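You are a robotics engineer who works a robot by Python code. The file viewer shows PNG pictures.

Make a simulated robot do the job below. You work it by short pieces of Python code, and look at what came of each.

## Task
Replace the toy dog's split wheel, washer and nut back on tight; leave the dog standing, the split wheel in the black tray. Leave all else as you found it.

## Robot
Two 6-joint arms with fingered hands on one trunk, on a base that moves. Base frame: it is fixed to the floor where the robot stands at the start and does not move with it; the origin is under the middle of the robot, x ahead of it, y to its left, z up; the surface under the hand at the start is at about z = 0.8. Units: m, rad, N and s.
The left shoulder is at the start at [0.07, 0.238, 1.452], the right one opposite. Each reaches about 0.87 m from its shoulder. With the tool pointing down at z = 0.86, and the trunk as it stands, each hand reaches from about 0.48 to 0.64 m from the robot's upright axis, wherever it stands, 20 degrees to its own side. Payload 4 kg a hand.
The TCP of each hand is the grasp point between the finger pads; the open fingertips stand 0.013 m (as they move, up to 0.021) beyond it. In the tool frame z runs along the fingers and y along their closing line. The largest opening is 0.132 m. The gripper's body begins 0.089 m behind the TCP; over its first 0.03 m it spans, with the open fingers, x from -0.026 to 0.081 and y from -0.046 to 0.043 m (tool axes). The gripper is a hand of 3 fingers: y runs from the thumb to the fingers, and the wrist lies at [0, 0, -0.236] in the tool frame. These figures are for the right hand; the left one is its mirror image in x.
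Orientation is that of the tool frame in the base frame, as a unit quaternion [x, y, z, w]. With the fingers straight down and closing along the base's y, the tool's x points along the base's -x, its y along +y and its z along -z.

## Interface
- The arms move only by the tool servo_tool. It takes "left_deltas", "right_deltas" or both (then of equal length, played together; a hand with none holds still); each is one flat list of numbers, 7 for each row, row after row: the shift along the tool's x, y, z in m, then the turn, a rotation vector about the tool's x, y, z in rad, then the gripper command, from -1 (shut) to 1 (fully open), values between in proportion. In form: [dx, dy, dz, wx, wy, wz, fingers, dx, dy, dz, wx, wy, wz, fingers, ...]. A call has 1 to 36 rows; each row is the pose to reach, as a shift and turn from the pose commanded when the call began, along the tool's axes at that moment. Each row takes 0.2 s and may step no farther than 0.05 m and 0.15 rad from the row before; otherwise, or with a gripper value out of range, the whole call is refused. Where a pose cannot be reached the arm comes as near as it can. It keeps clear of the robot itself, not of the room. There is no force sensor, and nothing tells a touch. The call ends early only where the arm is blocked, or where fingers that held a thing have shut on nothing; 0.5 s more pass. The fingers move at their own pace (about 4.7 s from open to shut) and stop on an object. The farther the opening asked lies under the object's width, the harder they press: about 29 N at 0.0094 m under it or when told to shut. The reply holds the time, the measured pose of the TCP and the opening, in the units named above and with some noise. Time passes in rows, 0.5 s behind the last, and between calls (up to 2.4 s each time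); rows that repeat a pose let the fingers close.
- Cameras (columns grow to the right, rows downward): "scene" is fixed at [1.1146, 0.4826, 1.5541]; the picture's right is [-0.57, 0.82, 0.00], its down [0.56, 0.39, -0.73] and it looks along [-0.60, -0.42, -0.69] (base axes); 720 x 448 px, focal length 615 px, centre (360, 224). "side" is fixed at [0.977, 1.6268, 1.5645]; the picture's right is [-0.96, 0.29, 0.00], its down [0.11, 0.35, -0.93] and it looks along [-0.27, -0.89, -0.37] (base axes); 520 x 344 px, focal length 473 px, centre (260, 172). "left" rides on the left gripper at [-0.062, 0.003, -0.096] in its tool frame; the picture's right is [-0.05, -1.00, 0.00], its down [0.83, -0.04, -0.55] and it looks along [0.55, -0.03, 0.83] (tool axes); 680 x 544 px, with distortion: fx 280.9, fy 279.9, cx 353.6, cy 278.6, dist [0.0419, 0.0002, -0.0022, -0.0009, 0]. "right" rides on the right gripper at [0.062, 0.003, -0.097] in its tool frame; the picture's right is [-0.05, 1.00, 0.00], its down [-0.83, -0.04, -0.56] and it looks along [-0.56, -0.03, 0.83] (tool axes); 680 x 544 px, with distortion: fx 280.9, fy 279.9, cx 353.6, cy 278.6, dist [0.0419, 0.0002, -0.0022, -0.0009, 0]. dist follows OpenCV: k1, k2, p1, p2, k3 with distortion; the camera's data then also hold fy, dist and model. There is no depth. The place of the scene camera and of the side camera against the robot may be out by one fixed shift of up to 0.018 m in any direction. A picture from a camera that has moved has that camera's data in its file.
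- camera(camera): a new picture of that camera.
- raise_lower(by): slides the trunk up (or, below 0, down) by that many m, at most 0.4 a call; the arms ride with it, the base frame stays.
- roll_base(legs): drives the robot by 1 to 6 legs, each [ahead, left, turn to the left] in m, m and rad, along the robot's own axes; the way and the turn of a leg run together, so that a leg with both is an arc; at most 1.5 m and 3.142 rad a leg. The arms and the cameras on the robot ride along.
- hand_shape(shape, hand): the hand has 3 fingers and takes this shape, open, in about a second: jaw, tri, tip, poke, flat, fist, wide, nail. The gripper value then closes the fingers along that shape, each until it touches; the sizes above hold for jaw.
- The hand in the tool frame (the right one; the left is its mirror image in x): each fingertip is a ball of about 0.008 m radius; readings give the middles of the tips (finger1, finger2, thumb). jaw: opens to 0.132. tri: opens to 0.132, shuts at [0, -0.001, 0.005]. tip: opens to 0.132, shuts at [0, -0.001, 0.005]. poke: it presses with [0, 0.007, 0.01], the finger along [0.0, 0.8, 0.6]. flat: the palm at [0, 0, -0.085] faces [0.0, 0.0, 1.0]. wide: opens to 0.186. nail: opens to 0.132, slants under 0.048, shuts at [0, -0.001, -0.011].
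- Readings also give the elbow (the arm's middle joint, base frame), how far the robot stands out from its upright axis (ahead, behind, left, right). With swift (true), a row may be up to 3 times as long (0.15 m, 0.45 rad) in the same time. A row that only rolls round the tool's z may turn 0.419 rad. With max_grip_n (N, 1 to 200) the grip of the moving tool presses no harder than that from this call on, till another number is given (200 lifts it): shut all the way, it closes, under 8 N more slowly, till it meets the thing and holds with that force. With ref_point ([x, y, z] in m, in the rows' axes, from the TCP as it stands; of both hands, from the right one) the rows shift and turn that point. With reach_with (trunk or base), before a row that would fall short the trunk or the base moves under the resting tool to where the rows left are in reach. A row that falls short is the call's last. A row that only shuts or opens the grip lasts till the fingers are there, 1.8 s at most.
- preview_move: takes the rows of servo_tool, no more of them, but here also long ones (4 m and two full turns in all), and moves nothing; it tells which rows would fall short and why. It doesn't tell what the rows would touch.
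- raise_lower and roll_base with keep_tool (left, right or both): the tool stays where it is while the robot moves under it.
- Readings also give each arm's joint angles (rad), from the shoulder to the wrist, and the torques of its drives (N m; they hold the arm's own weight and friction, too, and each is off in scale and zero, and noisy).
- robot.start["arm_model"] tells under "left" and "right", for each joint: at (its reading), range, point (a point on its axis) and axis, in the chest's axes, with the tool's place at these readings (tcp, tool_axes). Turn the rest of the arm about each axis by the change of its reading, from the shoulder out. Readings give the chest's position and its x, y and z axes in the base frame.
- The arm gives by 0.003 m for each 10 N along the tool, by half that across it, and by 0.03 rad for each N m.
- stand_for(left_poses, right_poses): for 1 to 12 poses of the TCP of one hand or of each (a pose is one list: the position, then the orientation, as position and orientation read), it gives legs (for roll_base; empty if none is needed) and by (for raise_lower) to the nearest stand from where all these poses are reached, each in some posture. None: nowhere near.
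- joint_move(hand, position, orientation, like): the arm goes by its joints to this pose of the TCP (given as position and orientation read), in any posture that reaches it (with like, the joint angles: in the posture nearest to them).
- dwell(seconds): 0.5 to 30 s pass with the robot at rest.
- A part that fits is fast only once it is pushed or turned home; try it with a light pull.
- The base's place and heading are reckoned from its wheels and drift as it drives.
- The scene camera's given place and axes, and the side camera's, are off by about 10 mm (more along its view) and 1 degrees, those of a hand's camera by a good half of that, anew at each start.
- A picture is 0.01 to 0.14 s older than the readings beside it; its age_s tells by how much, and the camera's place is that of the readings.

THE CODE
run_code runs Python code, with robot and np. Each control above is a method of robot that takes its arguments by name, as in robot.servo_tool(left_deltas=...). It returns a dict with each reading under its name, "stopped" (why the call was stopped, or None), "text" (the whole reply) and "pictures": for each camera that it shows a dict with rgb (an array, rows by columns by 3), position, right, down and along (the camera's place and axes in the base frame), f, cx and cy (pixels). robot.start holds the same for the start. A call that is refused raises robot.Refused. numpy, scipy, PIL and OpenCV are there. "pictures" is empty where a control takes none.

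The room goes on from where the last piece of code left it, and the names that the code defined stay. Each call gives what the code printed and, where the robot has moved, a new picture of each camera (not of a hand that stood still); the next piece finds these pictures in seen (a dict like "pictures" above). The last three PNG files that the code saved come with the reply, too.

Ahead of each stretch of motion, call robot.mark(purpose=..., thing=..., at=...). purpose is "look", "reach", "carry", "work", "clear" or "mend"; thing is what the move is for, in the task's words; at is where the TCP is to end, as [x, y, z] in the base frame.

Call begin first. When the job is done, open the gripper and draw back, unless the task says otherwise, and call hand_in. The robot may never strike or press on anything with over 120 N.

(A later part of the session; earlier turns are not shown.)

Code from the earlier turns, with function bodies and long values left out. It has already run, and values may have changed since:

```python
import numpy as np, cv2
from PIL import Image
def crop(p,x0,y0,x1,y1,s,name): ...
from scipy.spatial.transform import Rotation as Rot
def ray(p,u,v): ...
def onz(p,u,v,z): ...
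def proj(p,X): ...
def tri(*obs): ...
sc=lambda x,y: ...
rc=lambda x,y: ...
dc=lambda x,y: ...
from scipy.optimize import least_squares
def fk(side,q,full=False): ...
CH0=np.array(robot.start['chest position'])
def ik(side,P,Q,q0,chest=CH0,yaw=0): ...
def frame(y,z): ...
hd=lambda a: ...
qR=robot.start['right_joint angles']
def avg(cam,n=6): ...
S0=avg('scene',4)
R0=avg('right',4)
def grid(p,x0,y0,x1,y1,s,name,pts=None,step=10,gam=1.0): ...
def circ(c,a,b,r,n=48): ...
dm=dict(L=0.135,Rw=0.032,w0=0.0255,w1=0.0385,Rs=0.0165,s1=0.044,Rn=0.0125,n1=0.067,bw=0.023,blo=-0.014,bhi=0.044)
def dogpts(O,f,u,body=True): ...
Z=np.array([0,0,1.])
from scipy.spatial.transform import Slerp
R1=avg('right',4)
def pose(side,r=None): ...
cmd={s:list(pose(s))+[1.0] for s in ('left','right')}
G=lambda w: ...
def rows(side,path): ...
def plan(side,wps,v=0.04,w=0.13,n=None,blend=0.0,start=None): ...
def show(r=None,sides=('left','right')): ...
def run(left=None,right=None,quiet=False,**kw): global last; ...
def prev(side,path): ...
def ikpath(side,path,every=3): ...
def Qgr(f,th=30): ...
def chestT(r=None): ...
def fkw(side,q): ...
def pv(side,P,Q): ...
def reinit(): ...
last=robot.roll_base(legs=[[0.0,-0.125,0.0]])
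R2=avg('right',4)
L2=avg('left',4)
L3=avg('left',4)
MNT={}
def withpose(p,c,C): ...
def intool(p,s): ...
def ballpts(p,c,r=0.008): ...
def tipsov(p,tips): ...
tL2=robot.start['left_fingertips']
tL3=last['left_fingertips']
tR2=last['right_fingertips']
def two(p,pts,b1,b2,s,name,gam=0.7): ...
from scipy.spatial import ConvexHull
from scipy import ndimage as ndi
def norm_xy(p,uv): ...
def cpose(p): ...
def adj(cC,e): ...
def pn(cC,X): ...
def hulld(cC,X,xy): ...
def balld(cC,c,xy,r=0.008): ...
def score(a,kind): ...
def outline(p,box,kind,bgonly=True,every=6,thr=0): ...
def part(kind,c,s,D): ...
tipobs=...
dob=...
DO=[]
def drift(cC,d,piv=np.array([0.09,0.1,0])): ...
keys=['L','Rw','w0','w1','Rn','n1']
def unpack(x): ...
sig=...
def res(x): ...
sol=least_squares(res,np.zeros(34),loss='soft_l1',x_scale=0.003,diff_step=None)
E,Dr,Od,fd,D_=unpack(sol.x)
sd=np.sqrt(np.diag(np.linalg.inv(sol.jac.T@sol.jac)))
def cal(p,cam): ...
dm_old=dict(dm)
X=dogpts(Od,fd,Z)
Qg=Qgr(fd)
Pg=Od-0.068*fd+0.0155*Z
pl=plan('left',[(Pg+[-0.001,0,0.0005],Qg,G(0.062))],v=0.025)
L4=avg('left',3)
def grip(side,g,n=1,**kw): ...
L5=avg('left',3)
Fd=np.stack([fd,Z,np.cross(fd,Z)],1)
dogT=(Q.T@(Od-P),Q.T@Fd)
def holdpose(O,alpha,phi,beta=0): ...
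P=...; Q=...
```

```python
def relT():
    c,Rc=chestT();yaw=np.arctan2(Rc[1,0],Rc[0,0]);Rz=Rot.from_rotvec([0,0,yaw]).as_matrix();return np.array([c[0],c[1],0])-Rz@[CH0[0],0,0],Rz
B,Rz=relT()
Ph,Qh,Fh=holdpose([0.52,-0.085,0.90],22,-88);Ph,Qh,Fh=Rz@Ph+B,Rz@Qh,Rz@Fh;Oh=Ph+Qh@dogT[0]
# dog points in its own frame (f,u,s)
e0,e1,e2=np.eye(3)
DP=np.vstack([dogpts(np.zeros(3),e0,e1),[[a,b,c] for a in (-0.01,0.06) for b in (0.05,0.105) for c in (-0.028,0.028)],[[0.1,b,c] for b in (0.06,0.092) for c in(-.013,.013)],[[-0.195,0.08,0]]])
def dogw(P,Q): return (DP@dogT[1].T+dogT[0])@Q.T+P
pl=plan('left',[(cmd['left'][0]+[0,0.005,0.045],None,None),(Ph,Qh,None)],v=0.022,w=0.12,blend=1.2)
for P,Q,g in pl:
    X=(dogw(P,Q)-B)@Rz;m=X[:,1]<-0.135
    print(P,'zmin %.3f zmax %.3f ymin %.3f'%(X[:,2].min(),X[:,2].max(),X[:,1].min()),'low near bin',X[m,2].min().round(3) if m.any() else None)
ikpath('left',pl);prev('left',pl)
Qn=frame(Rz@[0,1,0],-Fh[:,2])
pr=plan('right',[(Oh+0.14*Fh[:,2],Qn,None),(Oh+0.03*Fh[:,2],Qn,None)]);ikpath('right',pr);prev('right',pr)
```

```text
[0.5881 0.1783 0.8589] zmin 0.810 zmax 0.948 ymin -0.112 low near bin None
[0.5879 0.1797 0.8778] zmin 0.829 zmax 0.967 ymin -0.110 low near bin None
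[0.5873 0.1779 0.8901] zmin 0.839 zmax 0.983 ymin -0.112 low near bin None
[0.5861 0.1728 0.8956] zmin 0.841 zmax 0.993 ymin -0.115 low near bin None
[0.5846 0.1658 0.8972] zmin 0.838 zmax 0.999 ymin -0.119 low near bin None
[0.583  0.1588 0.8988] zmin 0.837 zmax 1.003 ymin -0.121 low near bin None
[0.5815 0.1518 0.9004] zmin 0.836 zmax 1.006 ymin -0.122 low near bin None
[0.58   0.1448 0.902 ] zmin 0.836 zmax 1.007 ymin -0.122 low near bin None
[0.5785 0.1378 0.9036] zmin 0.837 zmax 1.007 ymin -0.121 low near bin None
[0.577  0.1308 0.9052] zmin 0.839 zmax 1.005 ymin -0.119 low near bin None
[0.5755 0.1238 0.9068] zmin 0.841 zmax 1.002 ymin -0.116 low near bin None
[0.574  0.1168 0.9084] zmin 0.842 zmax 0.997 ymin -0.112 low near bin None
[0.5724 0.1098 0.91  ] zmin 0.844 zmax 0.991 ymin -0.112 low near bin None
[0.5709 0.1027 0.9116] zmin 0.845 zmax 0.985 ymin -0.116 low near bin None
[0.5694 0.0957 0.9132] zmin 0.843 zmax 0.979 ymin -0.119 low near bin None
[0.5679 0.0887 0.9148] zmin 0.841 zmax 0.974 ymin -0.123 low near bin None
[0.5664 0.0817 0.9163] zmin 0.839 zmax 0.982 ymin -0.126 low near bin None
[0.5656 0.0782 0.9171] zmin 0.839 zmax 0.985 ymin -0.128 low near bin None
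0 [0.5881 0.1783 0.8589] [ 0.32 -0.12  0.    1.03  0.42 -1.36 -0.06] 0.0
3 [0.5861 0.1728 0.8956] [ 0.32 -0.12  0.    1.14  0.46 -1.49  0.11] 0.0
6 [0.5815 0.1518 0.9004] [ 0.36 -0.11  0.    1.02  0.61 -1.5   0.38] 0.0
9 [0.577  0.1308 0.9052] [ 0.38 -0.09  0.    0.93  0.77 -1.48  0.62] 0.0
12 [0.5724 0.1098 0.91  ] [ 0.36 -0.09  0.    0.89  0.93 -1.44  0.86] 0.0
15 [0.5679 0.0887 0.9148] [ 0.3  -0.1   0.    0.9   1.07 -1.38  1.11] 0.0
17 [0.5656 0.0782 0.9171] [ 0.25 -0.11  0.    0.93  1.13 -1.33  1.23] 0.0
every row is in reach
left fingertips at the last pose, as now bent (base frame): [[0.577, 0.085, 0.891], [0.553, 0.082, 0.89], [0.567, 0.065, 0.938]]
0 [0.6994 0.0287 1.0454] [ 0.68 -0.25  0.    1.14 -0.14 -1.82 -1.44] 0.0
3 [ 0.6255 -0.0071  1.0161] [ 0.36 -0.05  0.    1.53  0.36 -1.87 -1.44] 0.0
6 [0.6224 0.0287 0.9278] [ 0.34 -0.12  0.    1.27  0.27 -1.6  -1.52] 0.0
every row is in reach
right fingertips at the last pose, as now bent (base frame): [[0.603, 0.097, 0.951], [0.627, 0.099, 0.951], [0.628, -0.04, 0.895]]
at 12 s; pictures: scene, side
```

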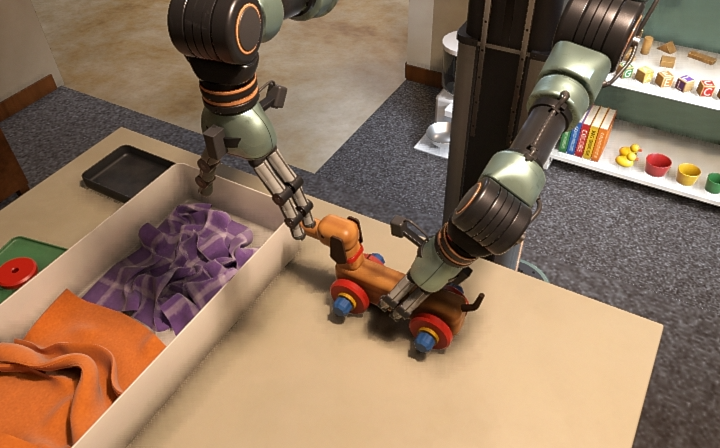

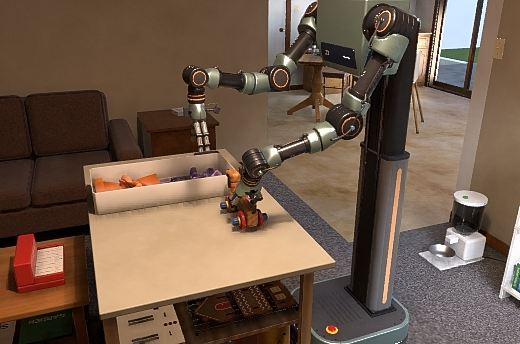

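```python
robot.mark(purpose='carry',thing='toy dog',at=list(Ph))
run(left=pl)
def dogpose(r=None):
    P,Q=pose('left',r);return P+Q@dogT[0],Q@dogT[1]
def leftov(p,name,box=(150,0,530,480),s=2.5):
    grid(p,*box,s,name,proj(cal(intool(p,'left'),'left'),dogpts(dogT[0],dogT[1][:,0],dogT[1][:,1],False)),step=20)
L6=avg('left',3);leftov(L6,'a.png')
```

```text
t 16.6 stopped None chest [0.0989, 0.0794, 1.4551]
left [0.5656 0.0757 0.917 ] err mm [-0.  -2.5 -0.1] rot [-0.001 -0.001 -0.004] open 0.0359 
  tips [[-0.0119, 0.026, 0.0048], [0.0118, 0.0268, 0.0048], [-0.0007, -0.0244, 0.0033]] 
  q [0.255, -0.117, 0.0, 0.918, 1.127, -1.33, 1.222] tau [13.08, -3.69, 0.21, 6.84, 2.08, -0.52, -0.17]
right [0.714  0.0364 1.0483] err mm [ 0.6 -0.2 -0.1] rot [0. 0. 0.] open 0.1319 
  tips [[0.0128, 0.0746, 0.0049], [-0.0117, 0.0739, 0.005], [-0.0003, -0.0751, 0.004]] 
  q [0.738, -0.281, 0.0, 1.033, -0.211, -1.785, -1.424] tau [17.22, -3.72, 0.07, 6.02, 0.0, -0.08, -0.12]
at 17 s; pictures: scene, left, side, a.png
```

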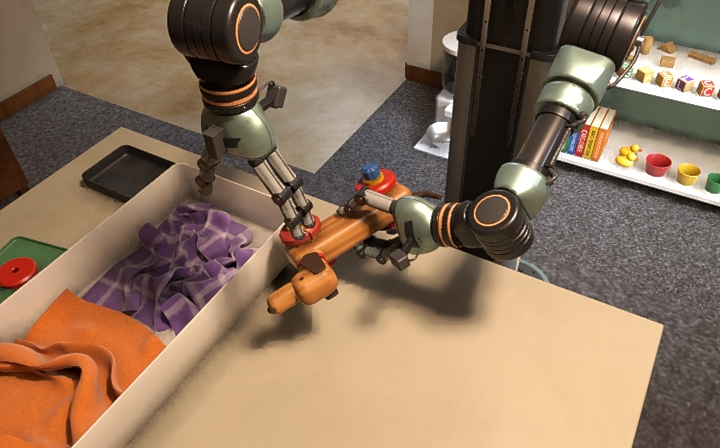

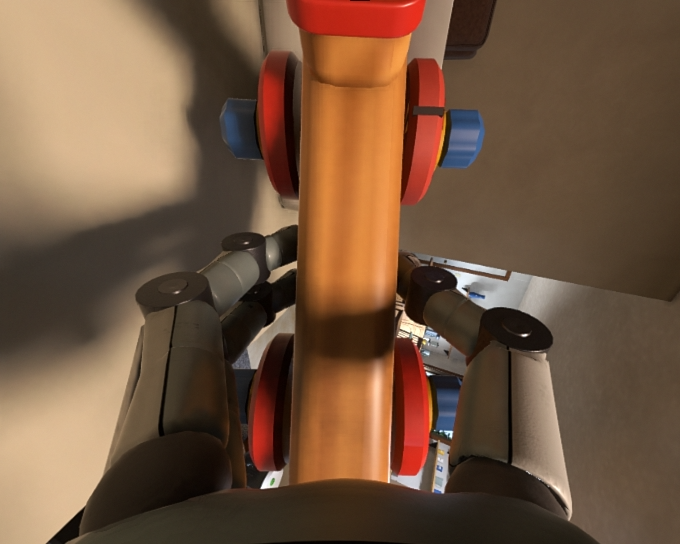

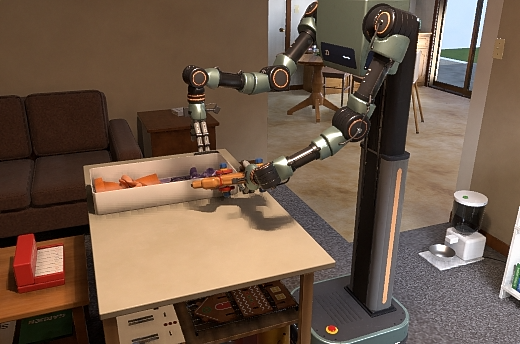

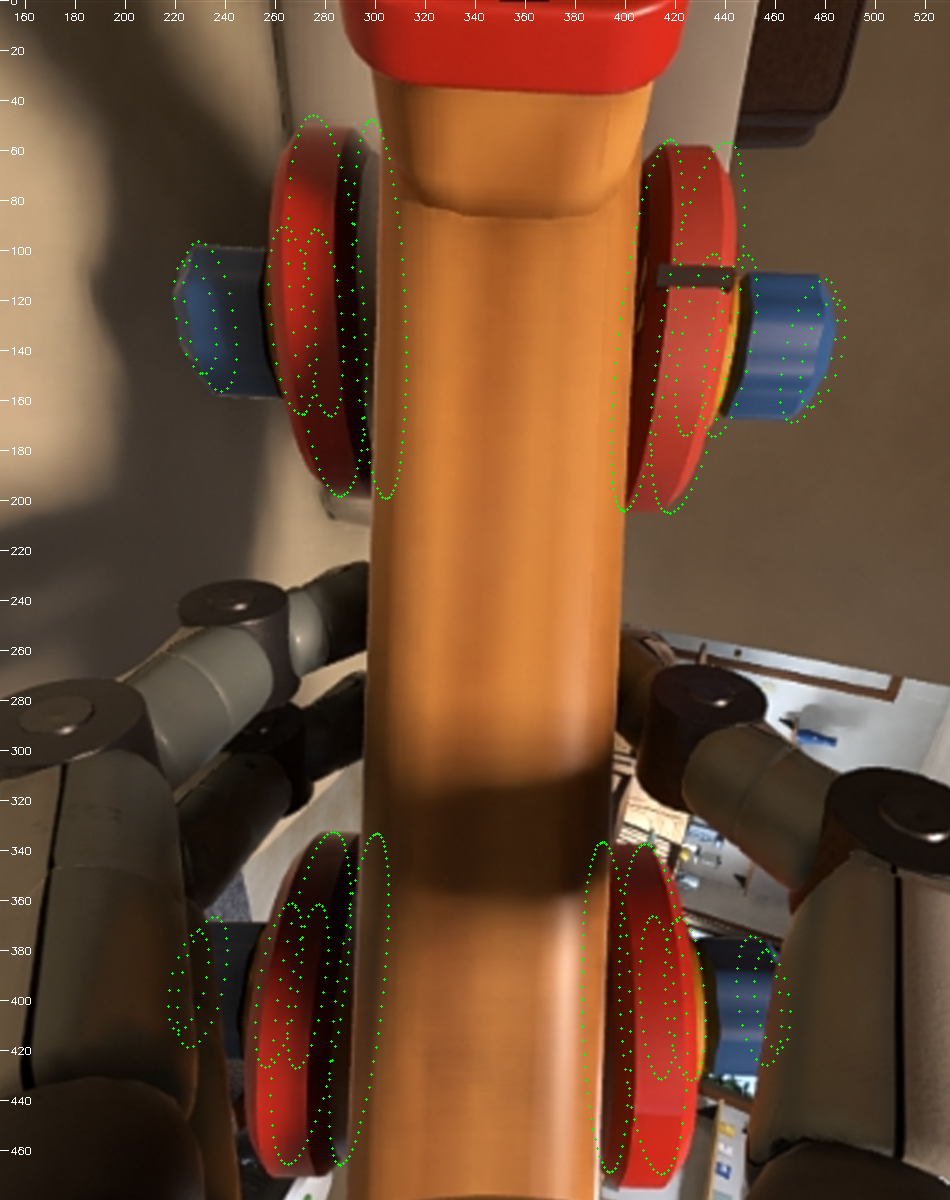

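```python
def ride(r0,r1,sides=('left','right')):
    def T(r):
        x,y,h=r['robot x, y, heading'];return np.array([x,y,0]),Rot.from_rotvec([0,0,h]).as_matrix()
    (a,A),(b,Bm)=T(r0),T(r1)
    for s in sides: cmd[s][0]=Bm@A.T@(cmd[s][0]-a)+b;cmd[s][1]=Bm@A.T@cmd[s][1]
robot.mark(purpose='carry',thing='toy dog',at=list(Ph+Rz@[0,0.18,0]))
r0=last;last=robot.roll_base(legs=[[0.0,0.18,0.0]]);ride(r0,last);show();standW=last['robot x, y, heading'];print(standW)
O,F=dogpose();print(O,F)
```

```text
t 18.7 stopped None chest [0.0831, 0.2634, 1.4542]
left [0.5505 0.2608 0.9161] err mm [-3.3  3.1 -1. ] rot [ 0.    -0.001 -0.002] open 0.0359 
  tips [[-0.0119, 0.026, 0.0048], [0.0118, 0.0268, 0.0048], [-0.0007, -0.0244, 0.0033]] 
  q [0.257, -0.117, 0.0, 0.918, 1.127, -1.33, 1.222] tau [12.52, -3.96, 0.27, 7.09, 2.0, -0.63, -0.14]
right [0.6974 0.2211 1.0506] err mm [-4.1  5.3  2.2] rot [ 0.    -0.     0.004] open 0.1319 
  tips [[0.0128, 0.0746, 0.0049], [-0.0117, 0.0739, 0.005], [-0.0003, -0.0751, 0.004]] 
  q [0.738, -0.281, 0.0, 1.033, -0.213, -1.785, -1.424] tau [17.78, -3.55, 0.23, 5.93, -0.07, -0.11, -0.13]
[0.0786, 0.2615, 0.089]
[0.6062 0.2223 0.899 ] [[ 0.9177  0.3962  0.0303]
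 [-0.3568  0.8553 -0.3758]
 [-0.1748  0.334   0.9262]]
at 19 s; pictures: scene, right, left, side
```

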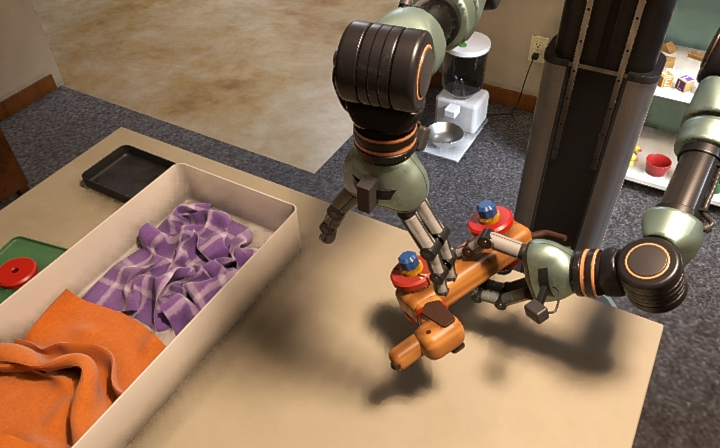

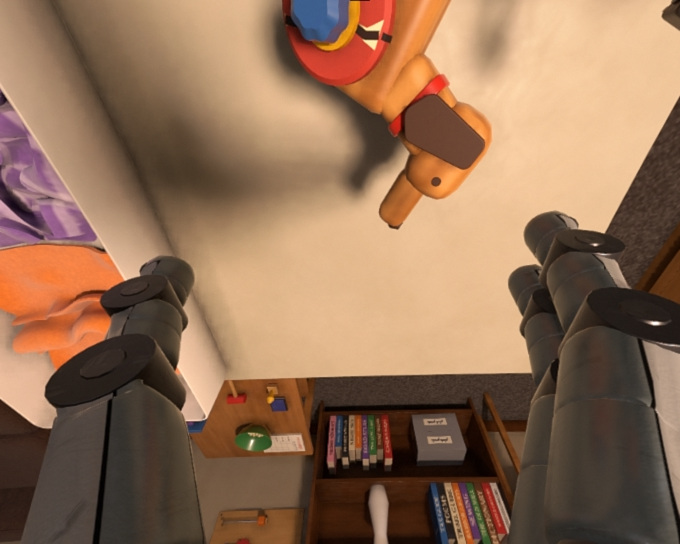

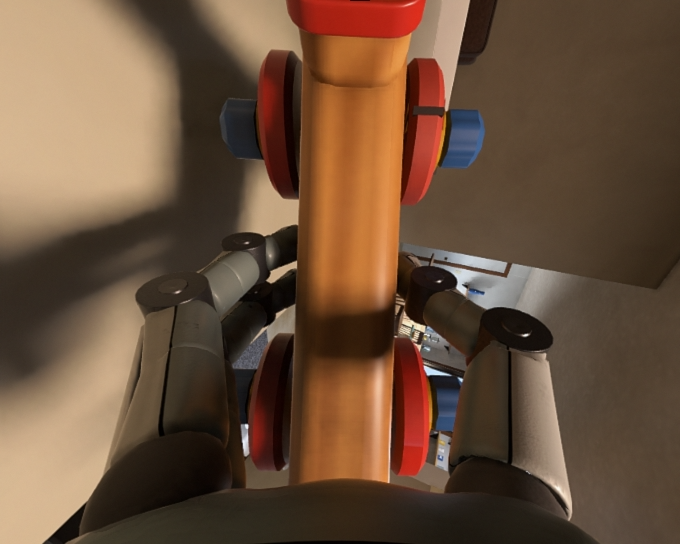

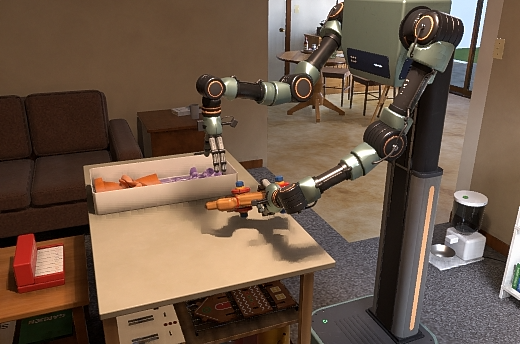

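```python
reinit();B,Rz=relT();R6=avg('right',3);S6=avg('scene',3);L6=avg('left',4)
O,F=dogpose();ax=F[:,2].copy()
def Qax(psi): return frame(Rz@[0,1,0],-ax)@Rot.from_rotvec([0,0,psi]).as_matrix()
def axpose(s,psi,g,off=(0,0.002,0)):
    Q=Qax(psi);return O+s*ax-Q@np.array(off),Q,g
def sweep(side,P1,Q1,roll,g1,n,via=None,w=None):
    """to P1,Q1 with a long roll about the tool's z on the way"""
    P0_,Q0_,g0=cmd[side];Rr=lambda a:Rot.from_rotvec([0,0,a]).as_matrix()
    wps=[(v,Slerp([0,1],Rot.from_matrix([Q0_,Q1@Rr(-roll)]))(t).as_matrix(),g0+(g1-g0)*t) for v,t in (via or [])]+[(P1,Q1@Rr(-roll),g1)]
    pth=plan(side,wps,n=n,blend=0.5);sp=np.ones(n);sp[0]=sp[-1]=.5;t=np.cumsum(sp)/sp.sum()
    return [(P,Q@Rr(roll*ti),g) for (P,Q,g),ti in zip(pth,t)]
P1,Q1,g1=axpose(0.098,4.25,G(0.045))
pr=sweep('right',P1,Q1,4.25,g1,31,via=[(O+0.135*ax+[0.01,0.005,0],0.8)]);ikpath('right',pr,5);prev('right',pr)
tx=robot.preview_move(right_deltas=rows('right',pr))['text']
if tx.startswith('every'):
    robot.mark(purpose='reach',thing='nut',at=list(O+0.057*ax));run(right=pr)
```

```text
0 [0.6956 0.2201 1.05  ] [ 0.74 -0.28  0.    1.04 -0.2  -1.8  -1.35] 0.0
5 [0.6778 0.2098 1.0439] [ 0.65 -0.25  0.    1.19 -0.12 -1.84 -0.67] 0.0
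10 [0.66   0.1995 1.0377] [ 0.57 -0.21  0.    1.31 -0.03 -1.87  0.02] 0.0
15 [0.6422 0.1893 1.0316] [ 0.49 -0.16  0.    1.41  0.08 -1.89  0.73] 0.0
20 [0.6262 0.1814 1.0233] [ 0.43 -0.11  0.    1.48  0.2  -1.89  1.44] 0.0
25 [0.6161 0.1814 1.0082] [ 0.38 -0.08  0.    1.49  0.28 -1.85  2.15] 0.0
30 [0.6108 0.1865 0.9901] [ 0.35 -0.07  0.    1.46  0.33 -1.79  2.78] 0.0
every row is in reach
right fingertips at the last pose, as now bent (base frame): [[0.552, 0.141, 0.966], [0.54, 0.159, 0.974], [0.674, 0.223, 0.997]]
t 26.0 stopped None chest [0.0821, 0.2624, 1.455]
left [0.5489 0.2582 0.916 ] err mm [-1.6 -2.6 -0.1] rot [-0.     0.001  0.002] open 0.0358 
  tips [[-0.0119, 0.026, 0.0048], [0.0118, 0.0268, 0.0048], [-0.0007, -0.0244, 0.0033]] 
  q [0.258, -0.117, 0.0, 0.915, 1.129, -1.33, 1.222] tau [12.51, -3.88, 0.21, 6.99, 1.97, -0.62, -0.12]
right [0.6096 0.1848 0.9882] err mm [-1.2 -1.7 -1.9] rot [-0.002 -0.001 -0.   ] open 0.0449 
  tips [[0.0119, 0.0304, 0.0054], [-0.012, 0.0301, 0.0051], [-0.0003, -0.0312, 0.0037]] 
  q [0.34, -0.066, 0.0, 1.468, 0.328, -1.784, 2.773] tau [13.1, -0.43, 0.05, 5.93, 0.32, 0.07, -0.15]
at 26 s; pictures: scene, right, side
```

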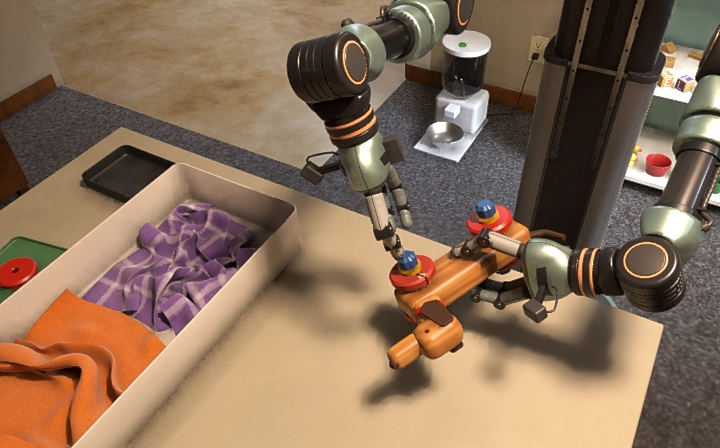

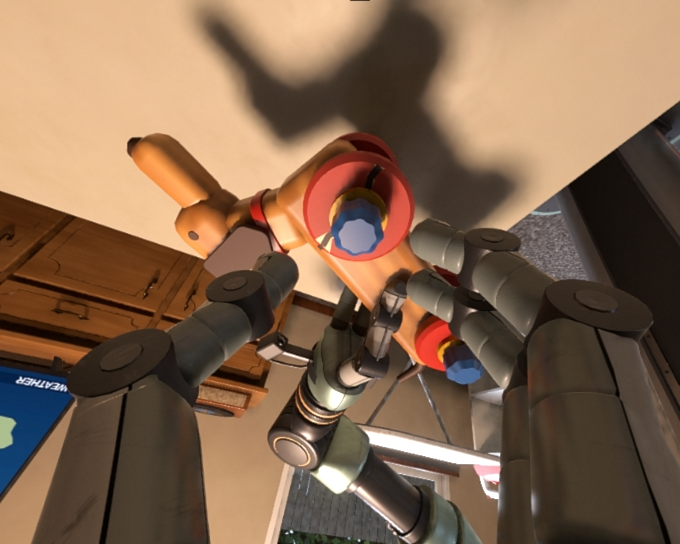

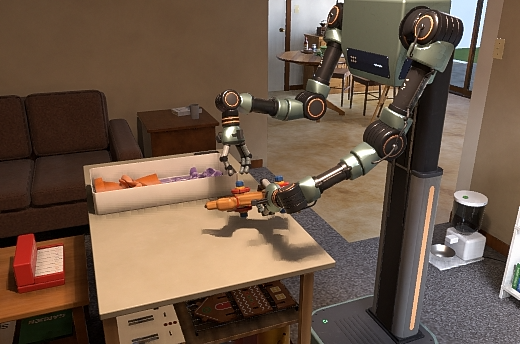

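```python
R7=avg('right',6);L7=avg('left',6);r7=last
def toolpose(p,s):
    c,C=cpose(p);Q=C@MNT[s][1].T;return c-Q@MNT[s][0],Q
for s,p in (('left',L7),('right',R7)):
    P,Q=pose(s);c,C=cpose(p);print(s,Q.T@(c-P),MNT[s][0],Rot.from_matrix(MNT[s][1].T@Q.T@C).as_rotvec())
print([robot.camera(camera='right')['pictures']['right']['position'] for _ in range(3)])
O,F=dogpose();X=dogpts(O,F[:,0],F[:,1],False)
P,Q=pose('right');tw=np.array(last['right_fingertips'])@Q.T+P
p=cal(R7,'right');grid(R7,240,120,500,400,4,'a.png',np.vstack([proj(p,X),tipsov(p,tw)]))
p=cal(L7,'left');grid(L7,380,10,680,260,4,'b.png',np.vstack([proj(p,X),tipsov(p,tw)]),gam=0.8)
grid(R7,295,140,425,270,8,'c.png')
```

```text
left [-0.0624  0.0036 -0.097 ] [-0.062   0.0037 -0.0953] [0.0009 0.0001 0.0018]
right [ 0.0622  0.0021 -0.098 ] [ 0.0629  0.0028 -0.0966] [0.0019 0.0033 0.0012]
[array([0.6429, 0.0982, 1.0579]), array([0.6429, 0.0982, 1.0579]), array([0.6429, 0.0982, 1.0579])]
at 26 s; pictures: a.png, b.png, c.png
```

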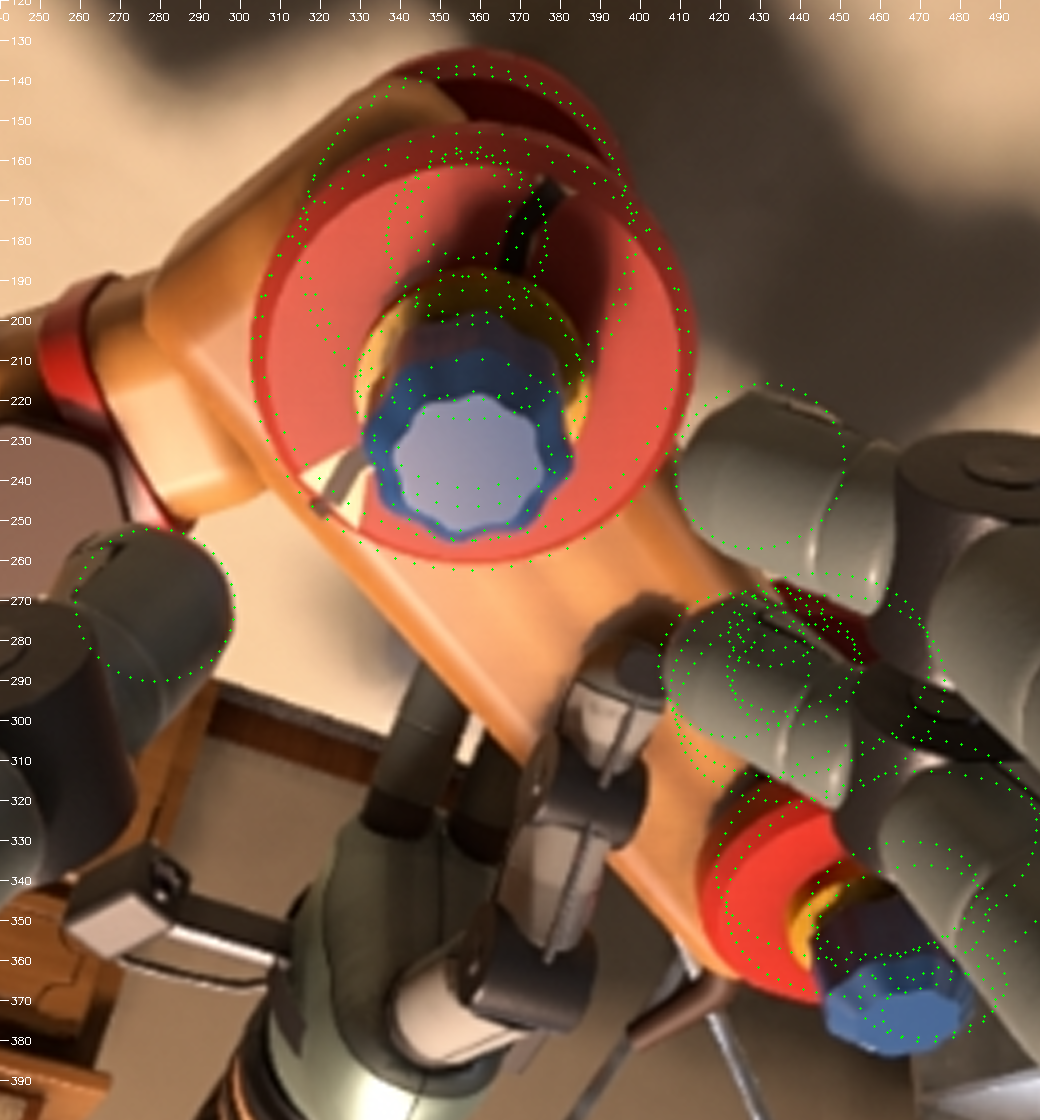

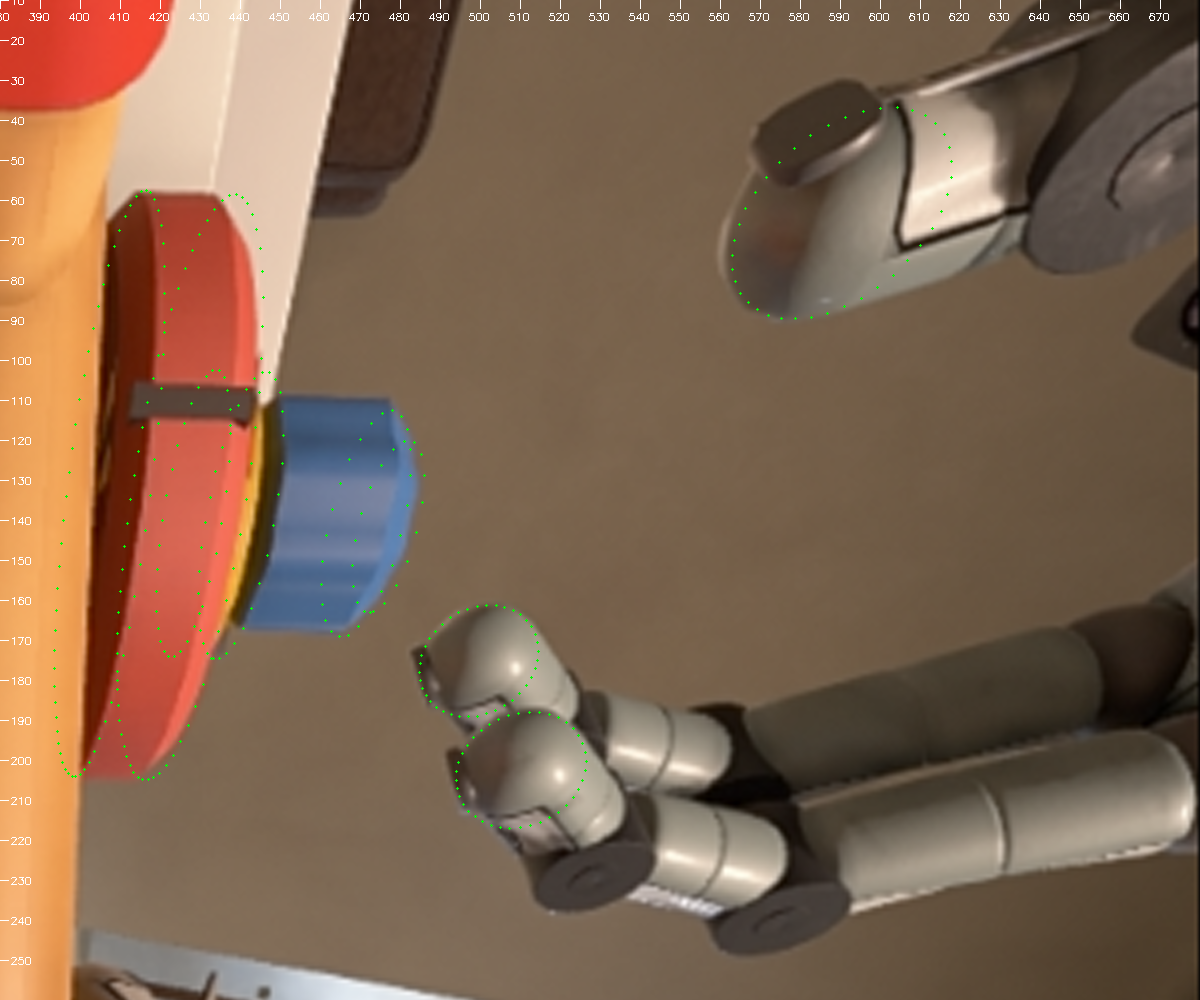

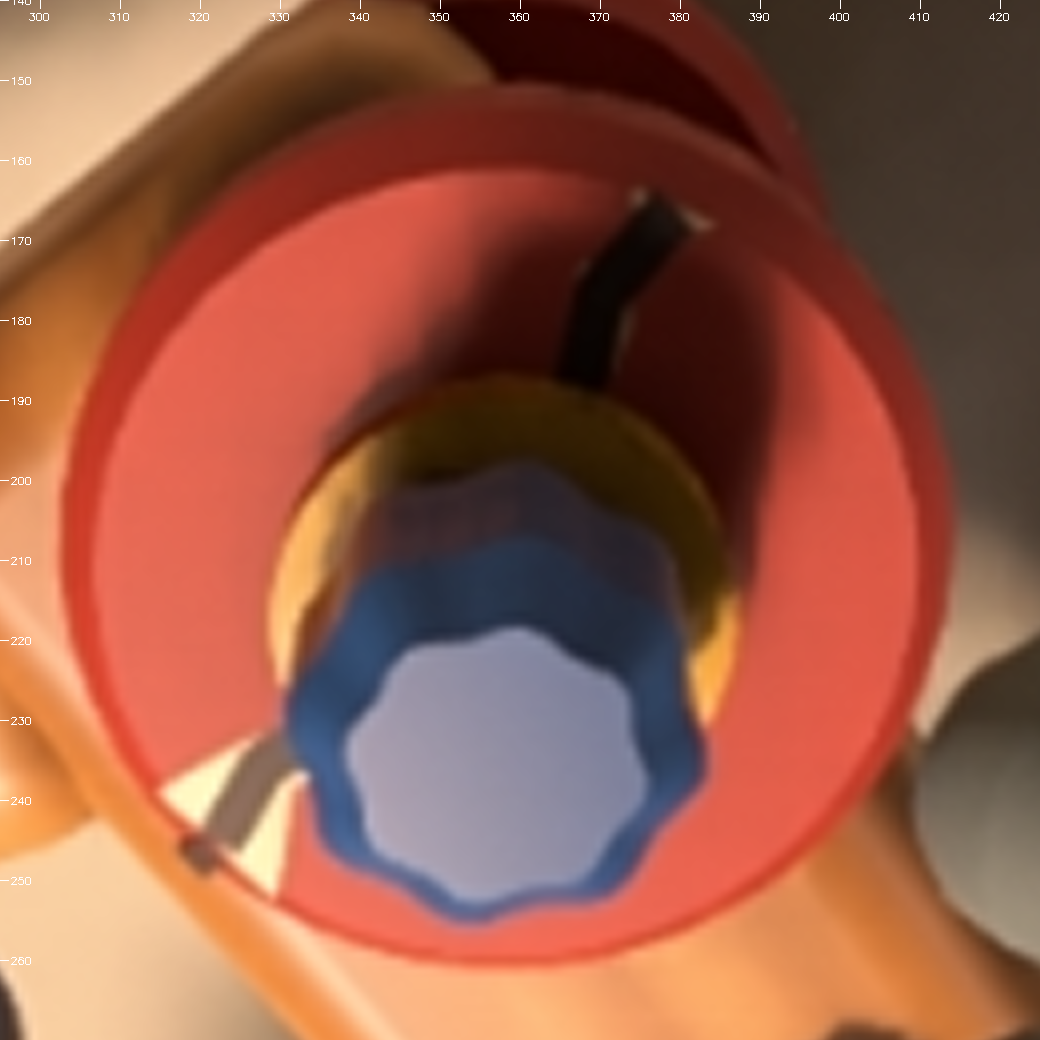

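```python
MN={}
for s,p,c0 in (('left',L7,[-0.0622,0.0033,-0.0961]),('right',R7,[0.0623,0.0027,-0.0972])):
    P,Q=pose(s);c,C=cpose(p);MN[s]=(np.array(c0),Rot.from_matrix([MNT[s][1],Q.T@C]).mean().as_matrix())
MT={s:adj(MNT[s],E[s]) for s in MN}   # calibrated mounts in the tool frames
def best(s,p,r=None):
    c,C=cpose(p);Q=C@MN[s][1].T;P=c-Q@MN[s][0];P2,Q2=pose(s,r)
    return (P+P2)/2,Rot.from_matrix([Q,Q2]).mean().as_matrix()
def camw(s,p,r=None):
    P,Q=best(s,p,r);return withpose(p,P+Q@MT[s][0],Q@MT[s][1])
def camt(s,p): return withpose(p,*MT[s])
pL,pR=camw('left',L7),camw('right',R7)
up=norm_xy(L7,[(455,109),(465,109.3),(476,109.7),(481.5,117),(484.3,130),(483,143),(479,154),(466,167.7),(455,167.4),(445,167)])
lo=norm_xy(L7,outline(L7,(210,88,262,168),'blue',bgonly=False,thr=-0.03));uvlo=outline(L7,(210,88,262,168),'blue',bgonly=False,thr=-0.03);lo=lo[uvlo[:,0]<250]
def fr(x):
    O2=O+x[:3];F2=Rot.from_rotvec(x[3:6]).as_matrix()@F;D=dict(dm);D['n1']+=x[6]
    r=[x[:3]/0.003,x[3:6]/0.03,[x[6]/0.001],hulld(cpose(pL),part('blue',O2,F2[:,2],D),up)*281/1.5,hulld(cpose(pL),part('blue',O2,-F2[:,2],D),lo)*281/4]
    r.append((proj(pR,[O2+D['n1']*F2[:,2],O2+D['n1']*F2[:,2]-D['L']*F2[:,0]])-[(356.8,235.7),(464,375)]).ravel()/[.5,.5,1.5,1.5])
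    return np.concatenate(r)
s_=least_squares(fr,np.zeros(7),loss='soft_l1',x_scale=0.003);print(s_.x,s_.fun[7:17],s_.fun[-4:])
O=O+s_.x[:3];F=Rot.from_rotvec(s_.x[3:6]).as_matrix()@F;dm['n1']+=s_.x[6];ax=F[:,2].copy()
P,Q=best('left',L7);dogT=(Q.T@(O-P),Q.T@F);print(dogT)
P,Q=best('right',R7);print('nut top in right tool',Q.T@(O+dm['n1']*ax-P),Q.T@ax,'bias',P-cmd['right'][0])
cmd['right'][0]=cmd['right'][0]+[-0.0012,-0.002,-0.0008];cmd['left'][:2]=best('left',L7)
robot.mark(purpose='reach',thing='nut',at=list(O+0.057*ax))
run(right=plan('right',[axpose(0.0565,4.25,G(0.036))],v=0.02))
def look(name='a.png',n=3,ov=True,rb=(270,190,440,350),lb=(390,50,560,210)):
    global Rn,Ln
    Rn=avg('right',n);Ln=avg('left',n);P,Q=best('left',Ln);O_=P+Q@dogT[0];F_=Q@dogT[1]
    X=np.vstack([part(k,O_,F_[:,2],dm)[-80:] for k in ('blue','yellow','red')])
    grid(Rn,*rb,4,'t1.png',proj(camw('right',Rn),X) if ov else None,gam=0.8,step=20);grid(Ln,*lb,4,'t2.png',proj(camw('left',Ln),X) if ov else None,gam=0.8,step=20)
    Image.fromarray(np.hstack([np.array(Image.open('t1.png')),np.array(Image.open('t2.png'))])).save(name)
    import os;os.remove('t1.png');os.remove('t2.png')
    Pr,Qr_=best('right',Rn);s=(Pr-O_)@F_[:,2];print('TCP s=%.4f axle in tool'%s,Qr_.T@(O_+s*F_[:,2]-Pr),'dir',Qr_.T@F_[:,2],'left moved mm',((O_-O)@F*1e3).round(1))
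look()
```

```text
[ 0.0001 -0.0002 -0.0014 -0.0141  0.0278 -0.042  -0.0003] [ 0.3542  0.333   0.2524 -0.3702 -0.2769  0.3426  0.4087  0.46    0.2445  0.1884] [-0.0044  0.1442  0.4014  0.2548]
(array([-0.0505,  0.0009,  0.0493]), array([[-0.842 , -0.5394, -0.0116],
       [ 0.0052,  0.0133, -0.9999],
       [ 0.5395, -0.8419, -0.0084]]))
nut top in right tool [0.0003 0.0018 0.0357] [-0.0017 -0.0155 -0.9999] bias [-0.0011 -0.0017 -0.0015]
t 27.3 stopped None chest [0.0821, 0.2625, 1.455]
left [0.5489 0.2583 0.916 ] err mm [-0.1 -0.4 -0. ] rot [ 0.  0. -0.] open 0.0358 
  tips [[-0.0119, 0.026, 0.0048], [0.0118, 0.0268, 0.0048], [-0.0007, -0.0244, 0.0033]] 
  q [0.258, -0.117, 0.0, 0.916, 1.129, -1.33, 1.222] tau [12.66, -4.04, 0.26, 6.76, 1.99, -0.61, -0.16]
right [0.6096 0.2016 0.9495] err mm [ 0.8  1.6 -0.8] rot [ 0.003 -0.003  0.003] open 0.0343 
  tips [[0.0123, 0.0256, 0.0052], [-0.0122, 0.0243, 0.0047], [0.0, -0.0243, 0.0035]] 
  q [0.344, -0.103, 0.0, 1.34, 0.283, -1.672, 2.744] tau [12.91, -1.94, 0.39, 6.52, 0.26, -0.09, -0.09]
TCP s=0.0554 axle in tool [ 0.0007  0.0033 -0.    ] dir [-0.0024 -0.0031 -1.    ] left moved mm [-0.1  0.1 -0. ]
at 27 s; pictures: scene, right, side, a.png
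```

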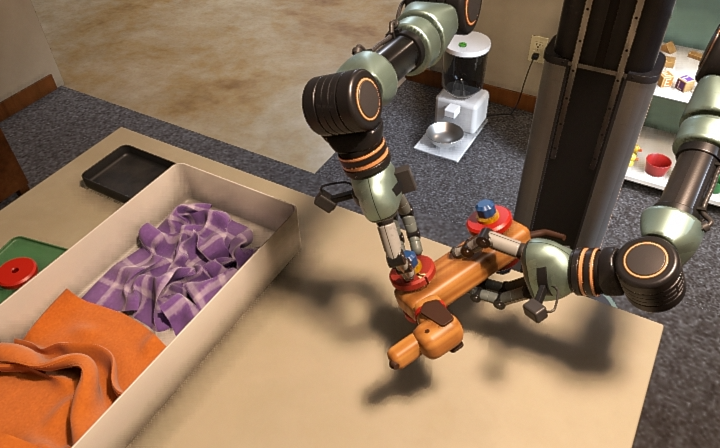

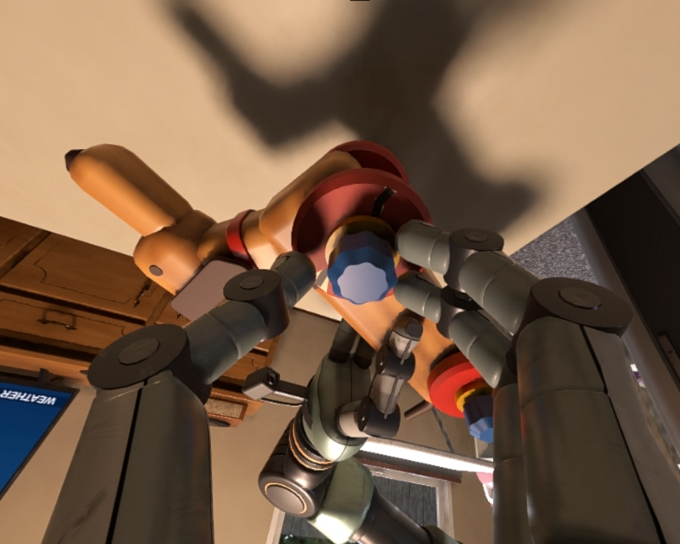

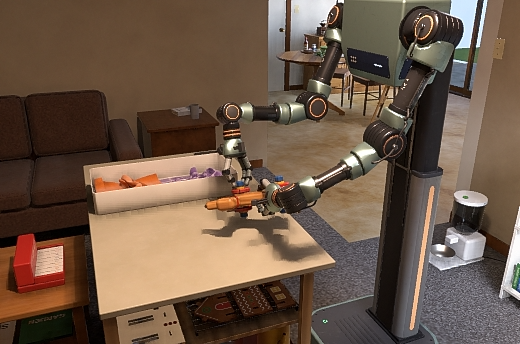

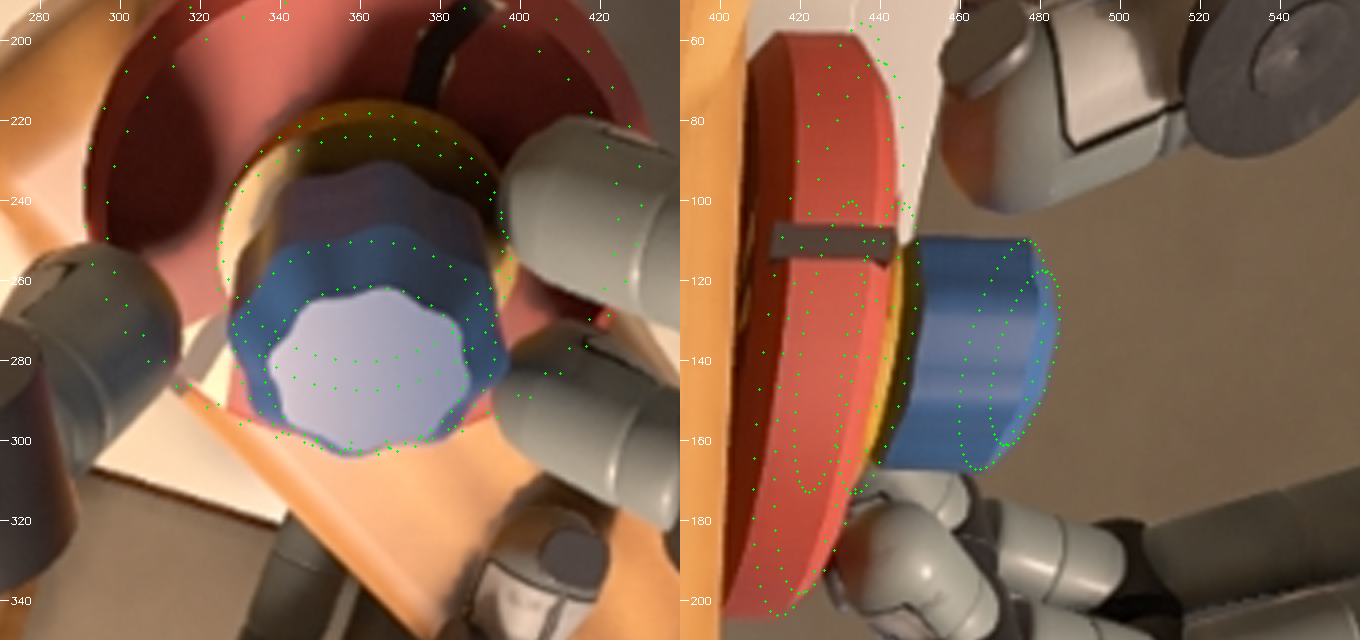

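```python
robot.mark(purpose='reach',thing='nut',at=list(O+0.057*ax))
grip('right',-1);look('a.png')
def turn(s0,s1,p0,p1,g,step=0.3,off=(0,0.002,0)):
    n=int(np.ceil(abs(p1-p0)/step+1));sp=np.ones(n);sp[0]=sp[-1]=.5;t=np.cumsum(sp)/sp.sum()
    return [axpose(s0+(s1-s0)*ti,p0+(p1-p0)*ti,g,off) for ti in t]
if 0.012<last['right_opening']<0.026:
    robot.mark(purpose='work',thing='nut',at=list(O+0.057*ax))
    run(right=turn(0.0565,0.057,4.25,3.45,-1,0.14));look('b.png')
```

```text
t 28.7 stopped None chest [0.0821, 0.2625, 1.455]
left [0.5493 0.2583 0.9161] err mm [ 0.3 -0.4  0.1] rot [ 0.    -0.001  0.001] open 0.0358 
  tips [[-0.0119, 0.026, 0.0048], [0.0118, 0.0268, 0.0048], [-0.0009, -0.0253, 0.0032]] 
  q [0.258, -0.117, 0.0, 0.916, 1.129, -1.328, 1.222] tau [12.09, -4.13, 0.23, 6.51, 1.77, -0.92, -0.15]
right [0.6079 0.2007 0.9492] err mm [-0.9  0.7 -1.1] rot [ 0.004 -0.001  0.002] open 0.0159 
  tips [[0.0125, 0.017, 0.0044], [-0.0122, 0.0147, 0.0045], [0.0002, -0.0162, 0.0042]] 
  q [0.342, -0.103, 0.0, 1.344, 0.283, -1.676, 2.744] tau [14.77, -2.13, 0.21, 6.32, 0.28, 0.21, -0.12]
TCP s=0.0555 axle in tool [ 0.0008  0.0009 -0.    ] dir [-0.0042 -0.0013 -1.    ] left moved mm [0.3 0.4 0.1]
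t 30.5 stopped None chest [0.0821, 0.2625, 1.455]
left [0.5491 0.2583 0.9158] err mm [ 0.1 -0.4 -0.2] rot [ 0.005 -0.    -0.002] open 0.0357 
  tips [[-0.0119, 0.0254, 0.0045], [0.0118, 0.0268, 0.0048], [0.0003, -0.0254, 0.0044]] 
  q [0.257, -0.117, 0.0, 0.92, 1.124, -1.328, 1.222] tau [12.76, -3.83, 0.23, 6.94, 2.19, -0.73, -0.05]
right [0.6058 0.2004 0.948 ] err mm [-1.7 -0.2 -3.2] rot [-0.005  0.004  0.002] open 0.0159 
  tips [[0.0123, 0.0164, 0.0048], [-0.0124, 0.0141, 0.0051], [-0.0003, -0.0156, 0.0023]] 
  q [0.34, -0.108, 0.0, 1.344, 0.271, -1.681, 1.946] tau [13.64, -2.09, 0.23, 6.42, 0.29, -0.03, -0.18]
TCP s=0.0547 axle in tool [ 0.0007  0.0002 -0.    ] dir [-0.0051  0.0115 -0.9999] left moved mm [-0.4  0.6  0. ]
at 30 s; pictures: scene, right, side, a.png, b.png
```

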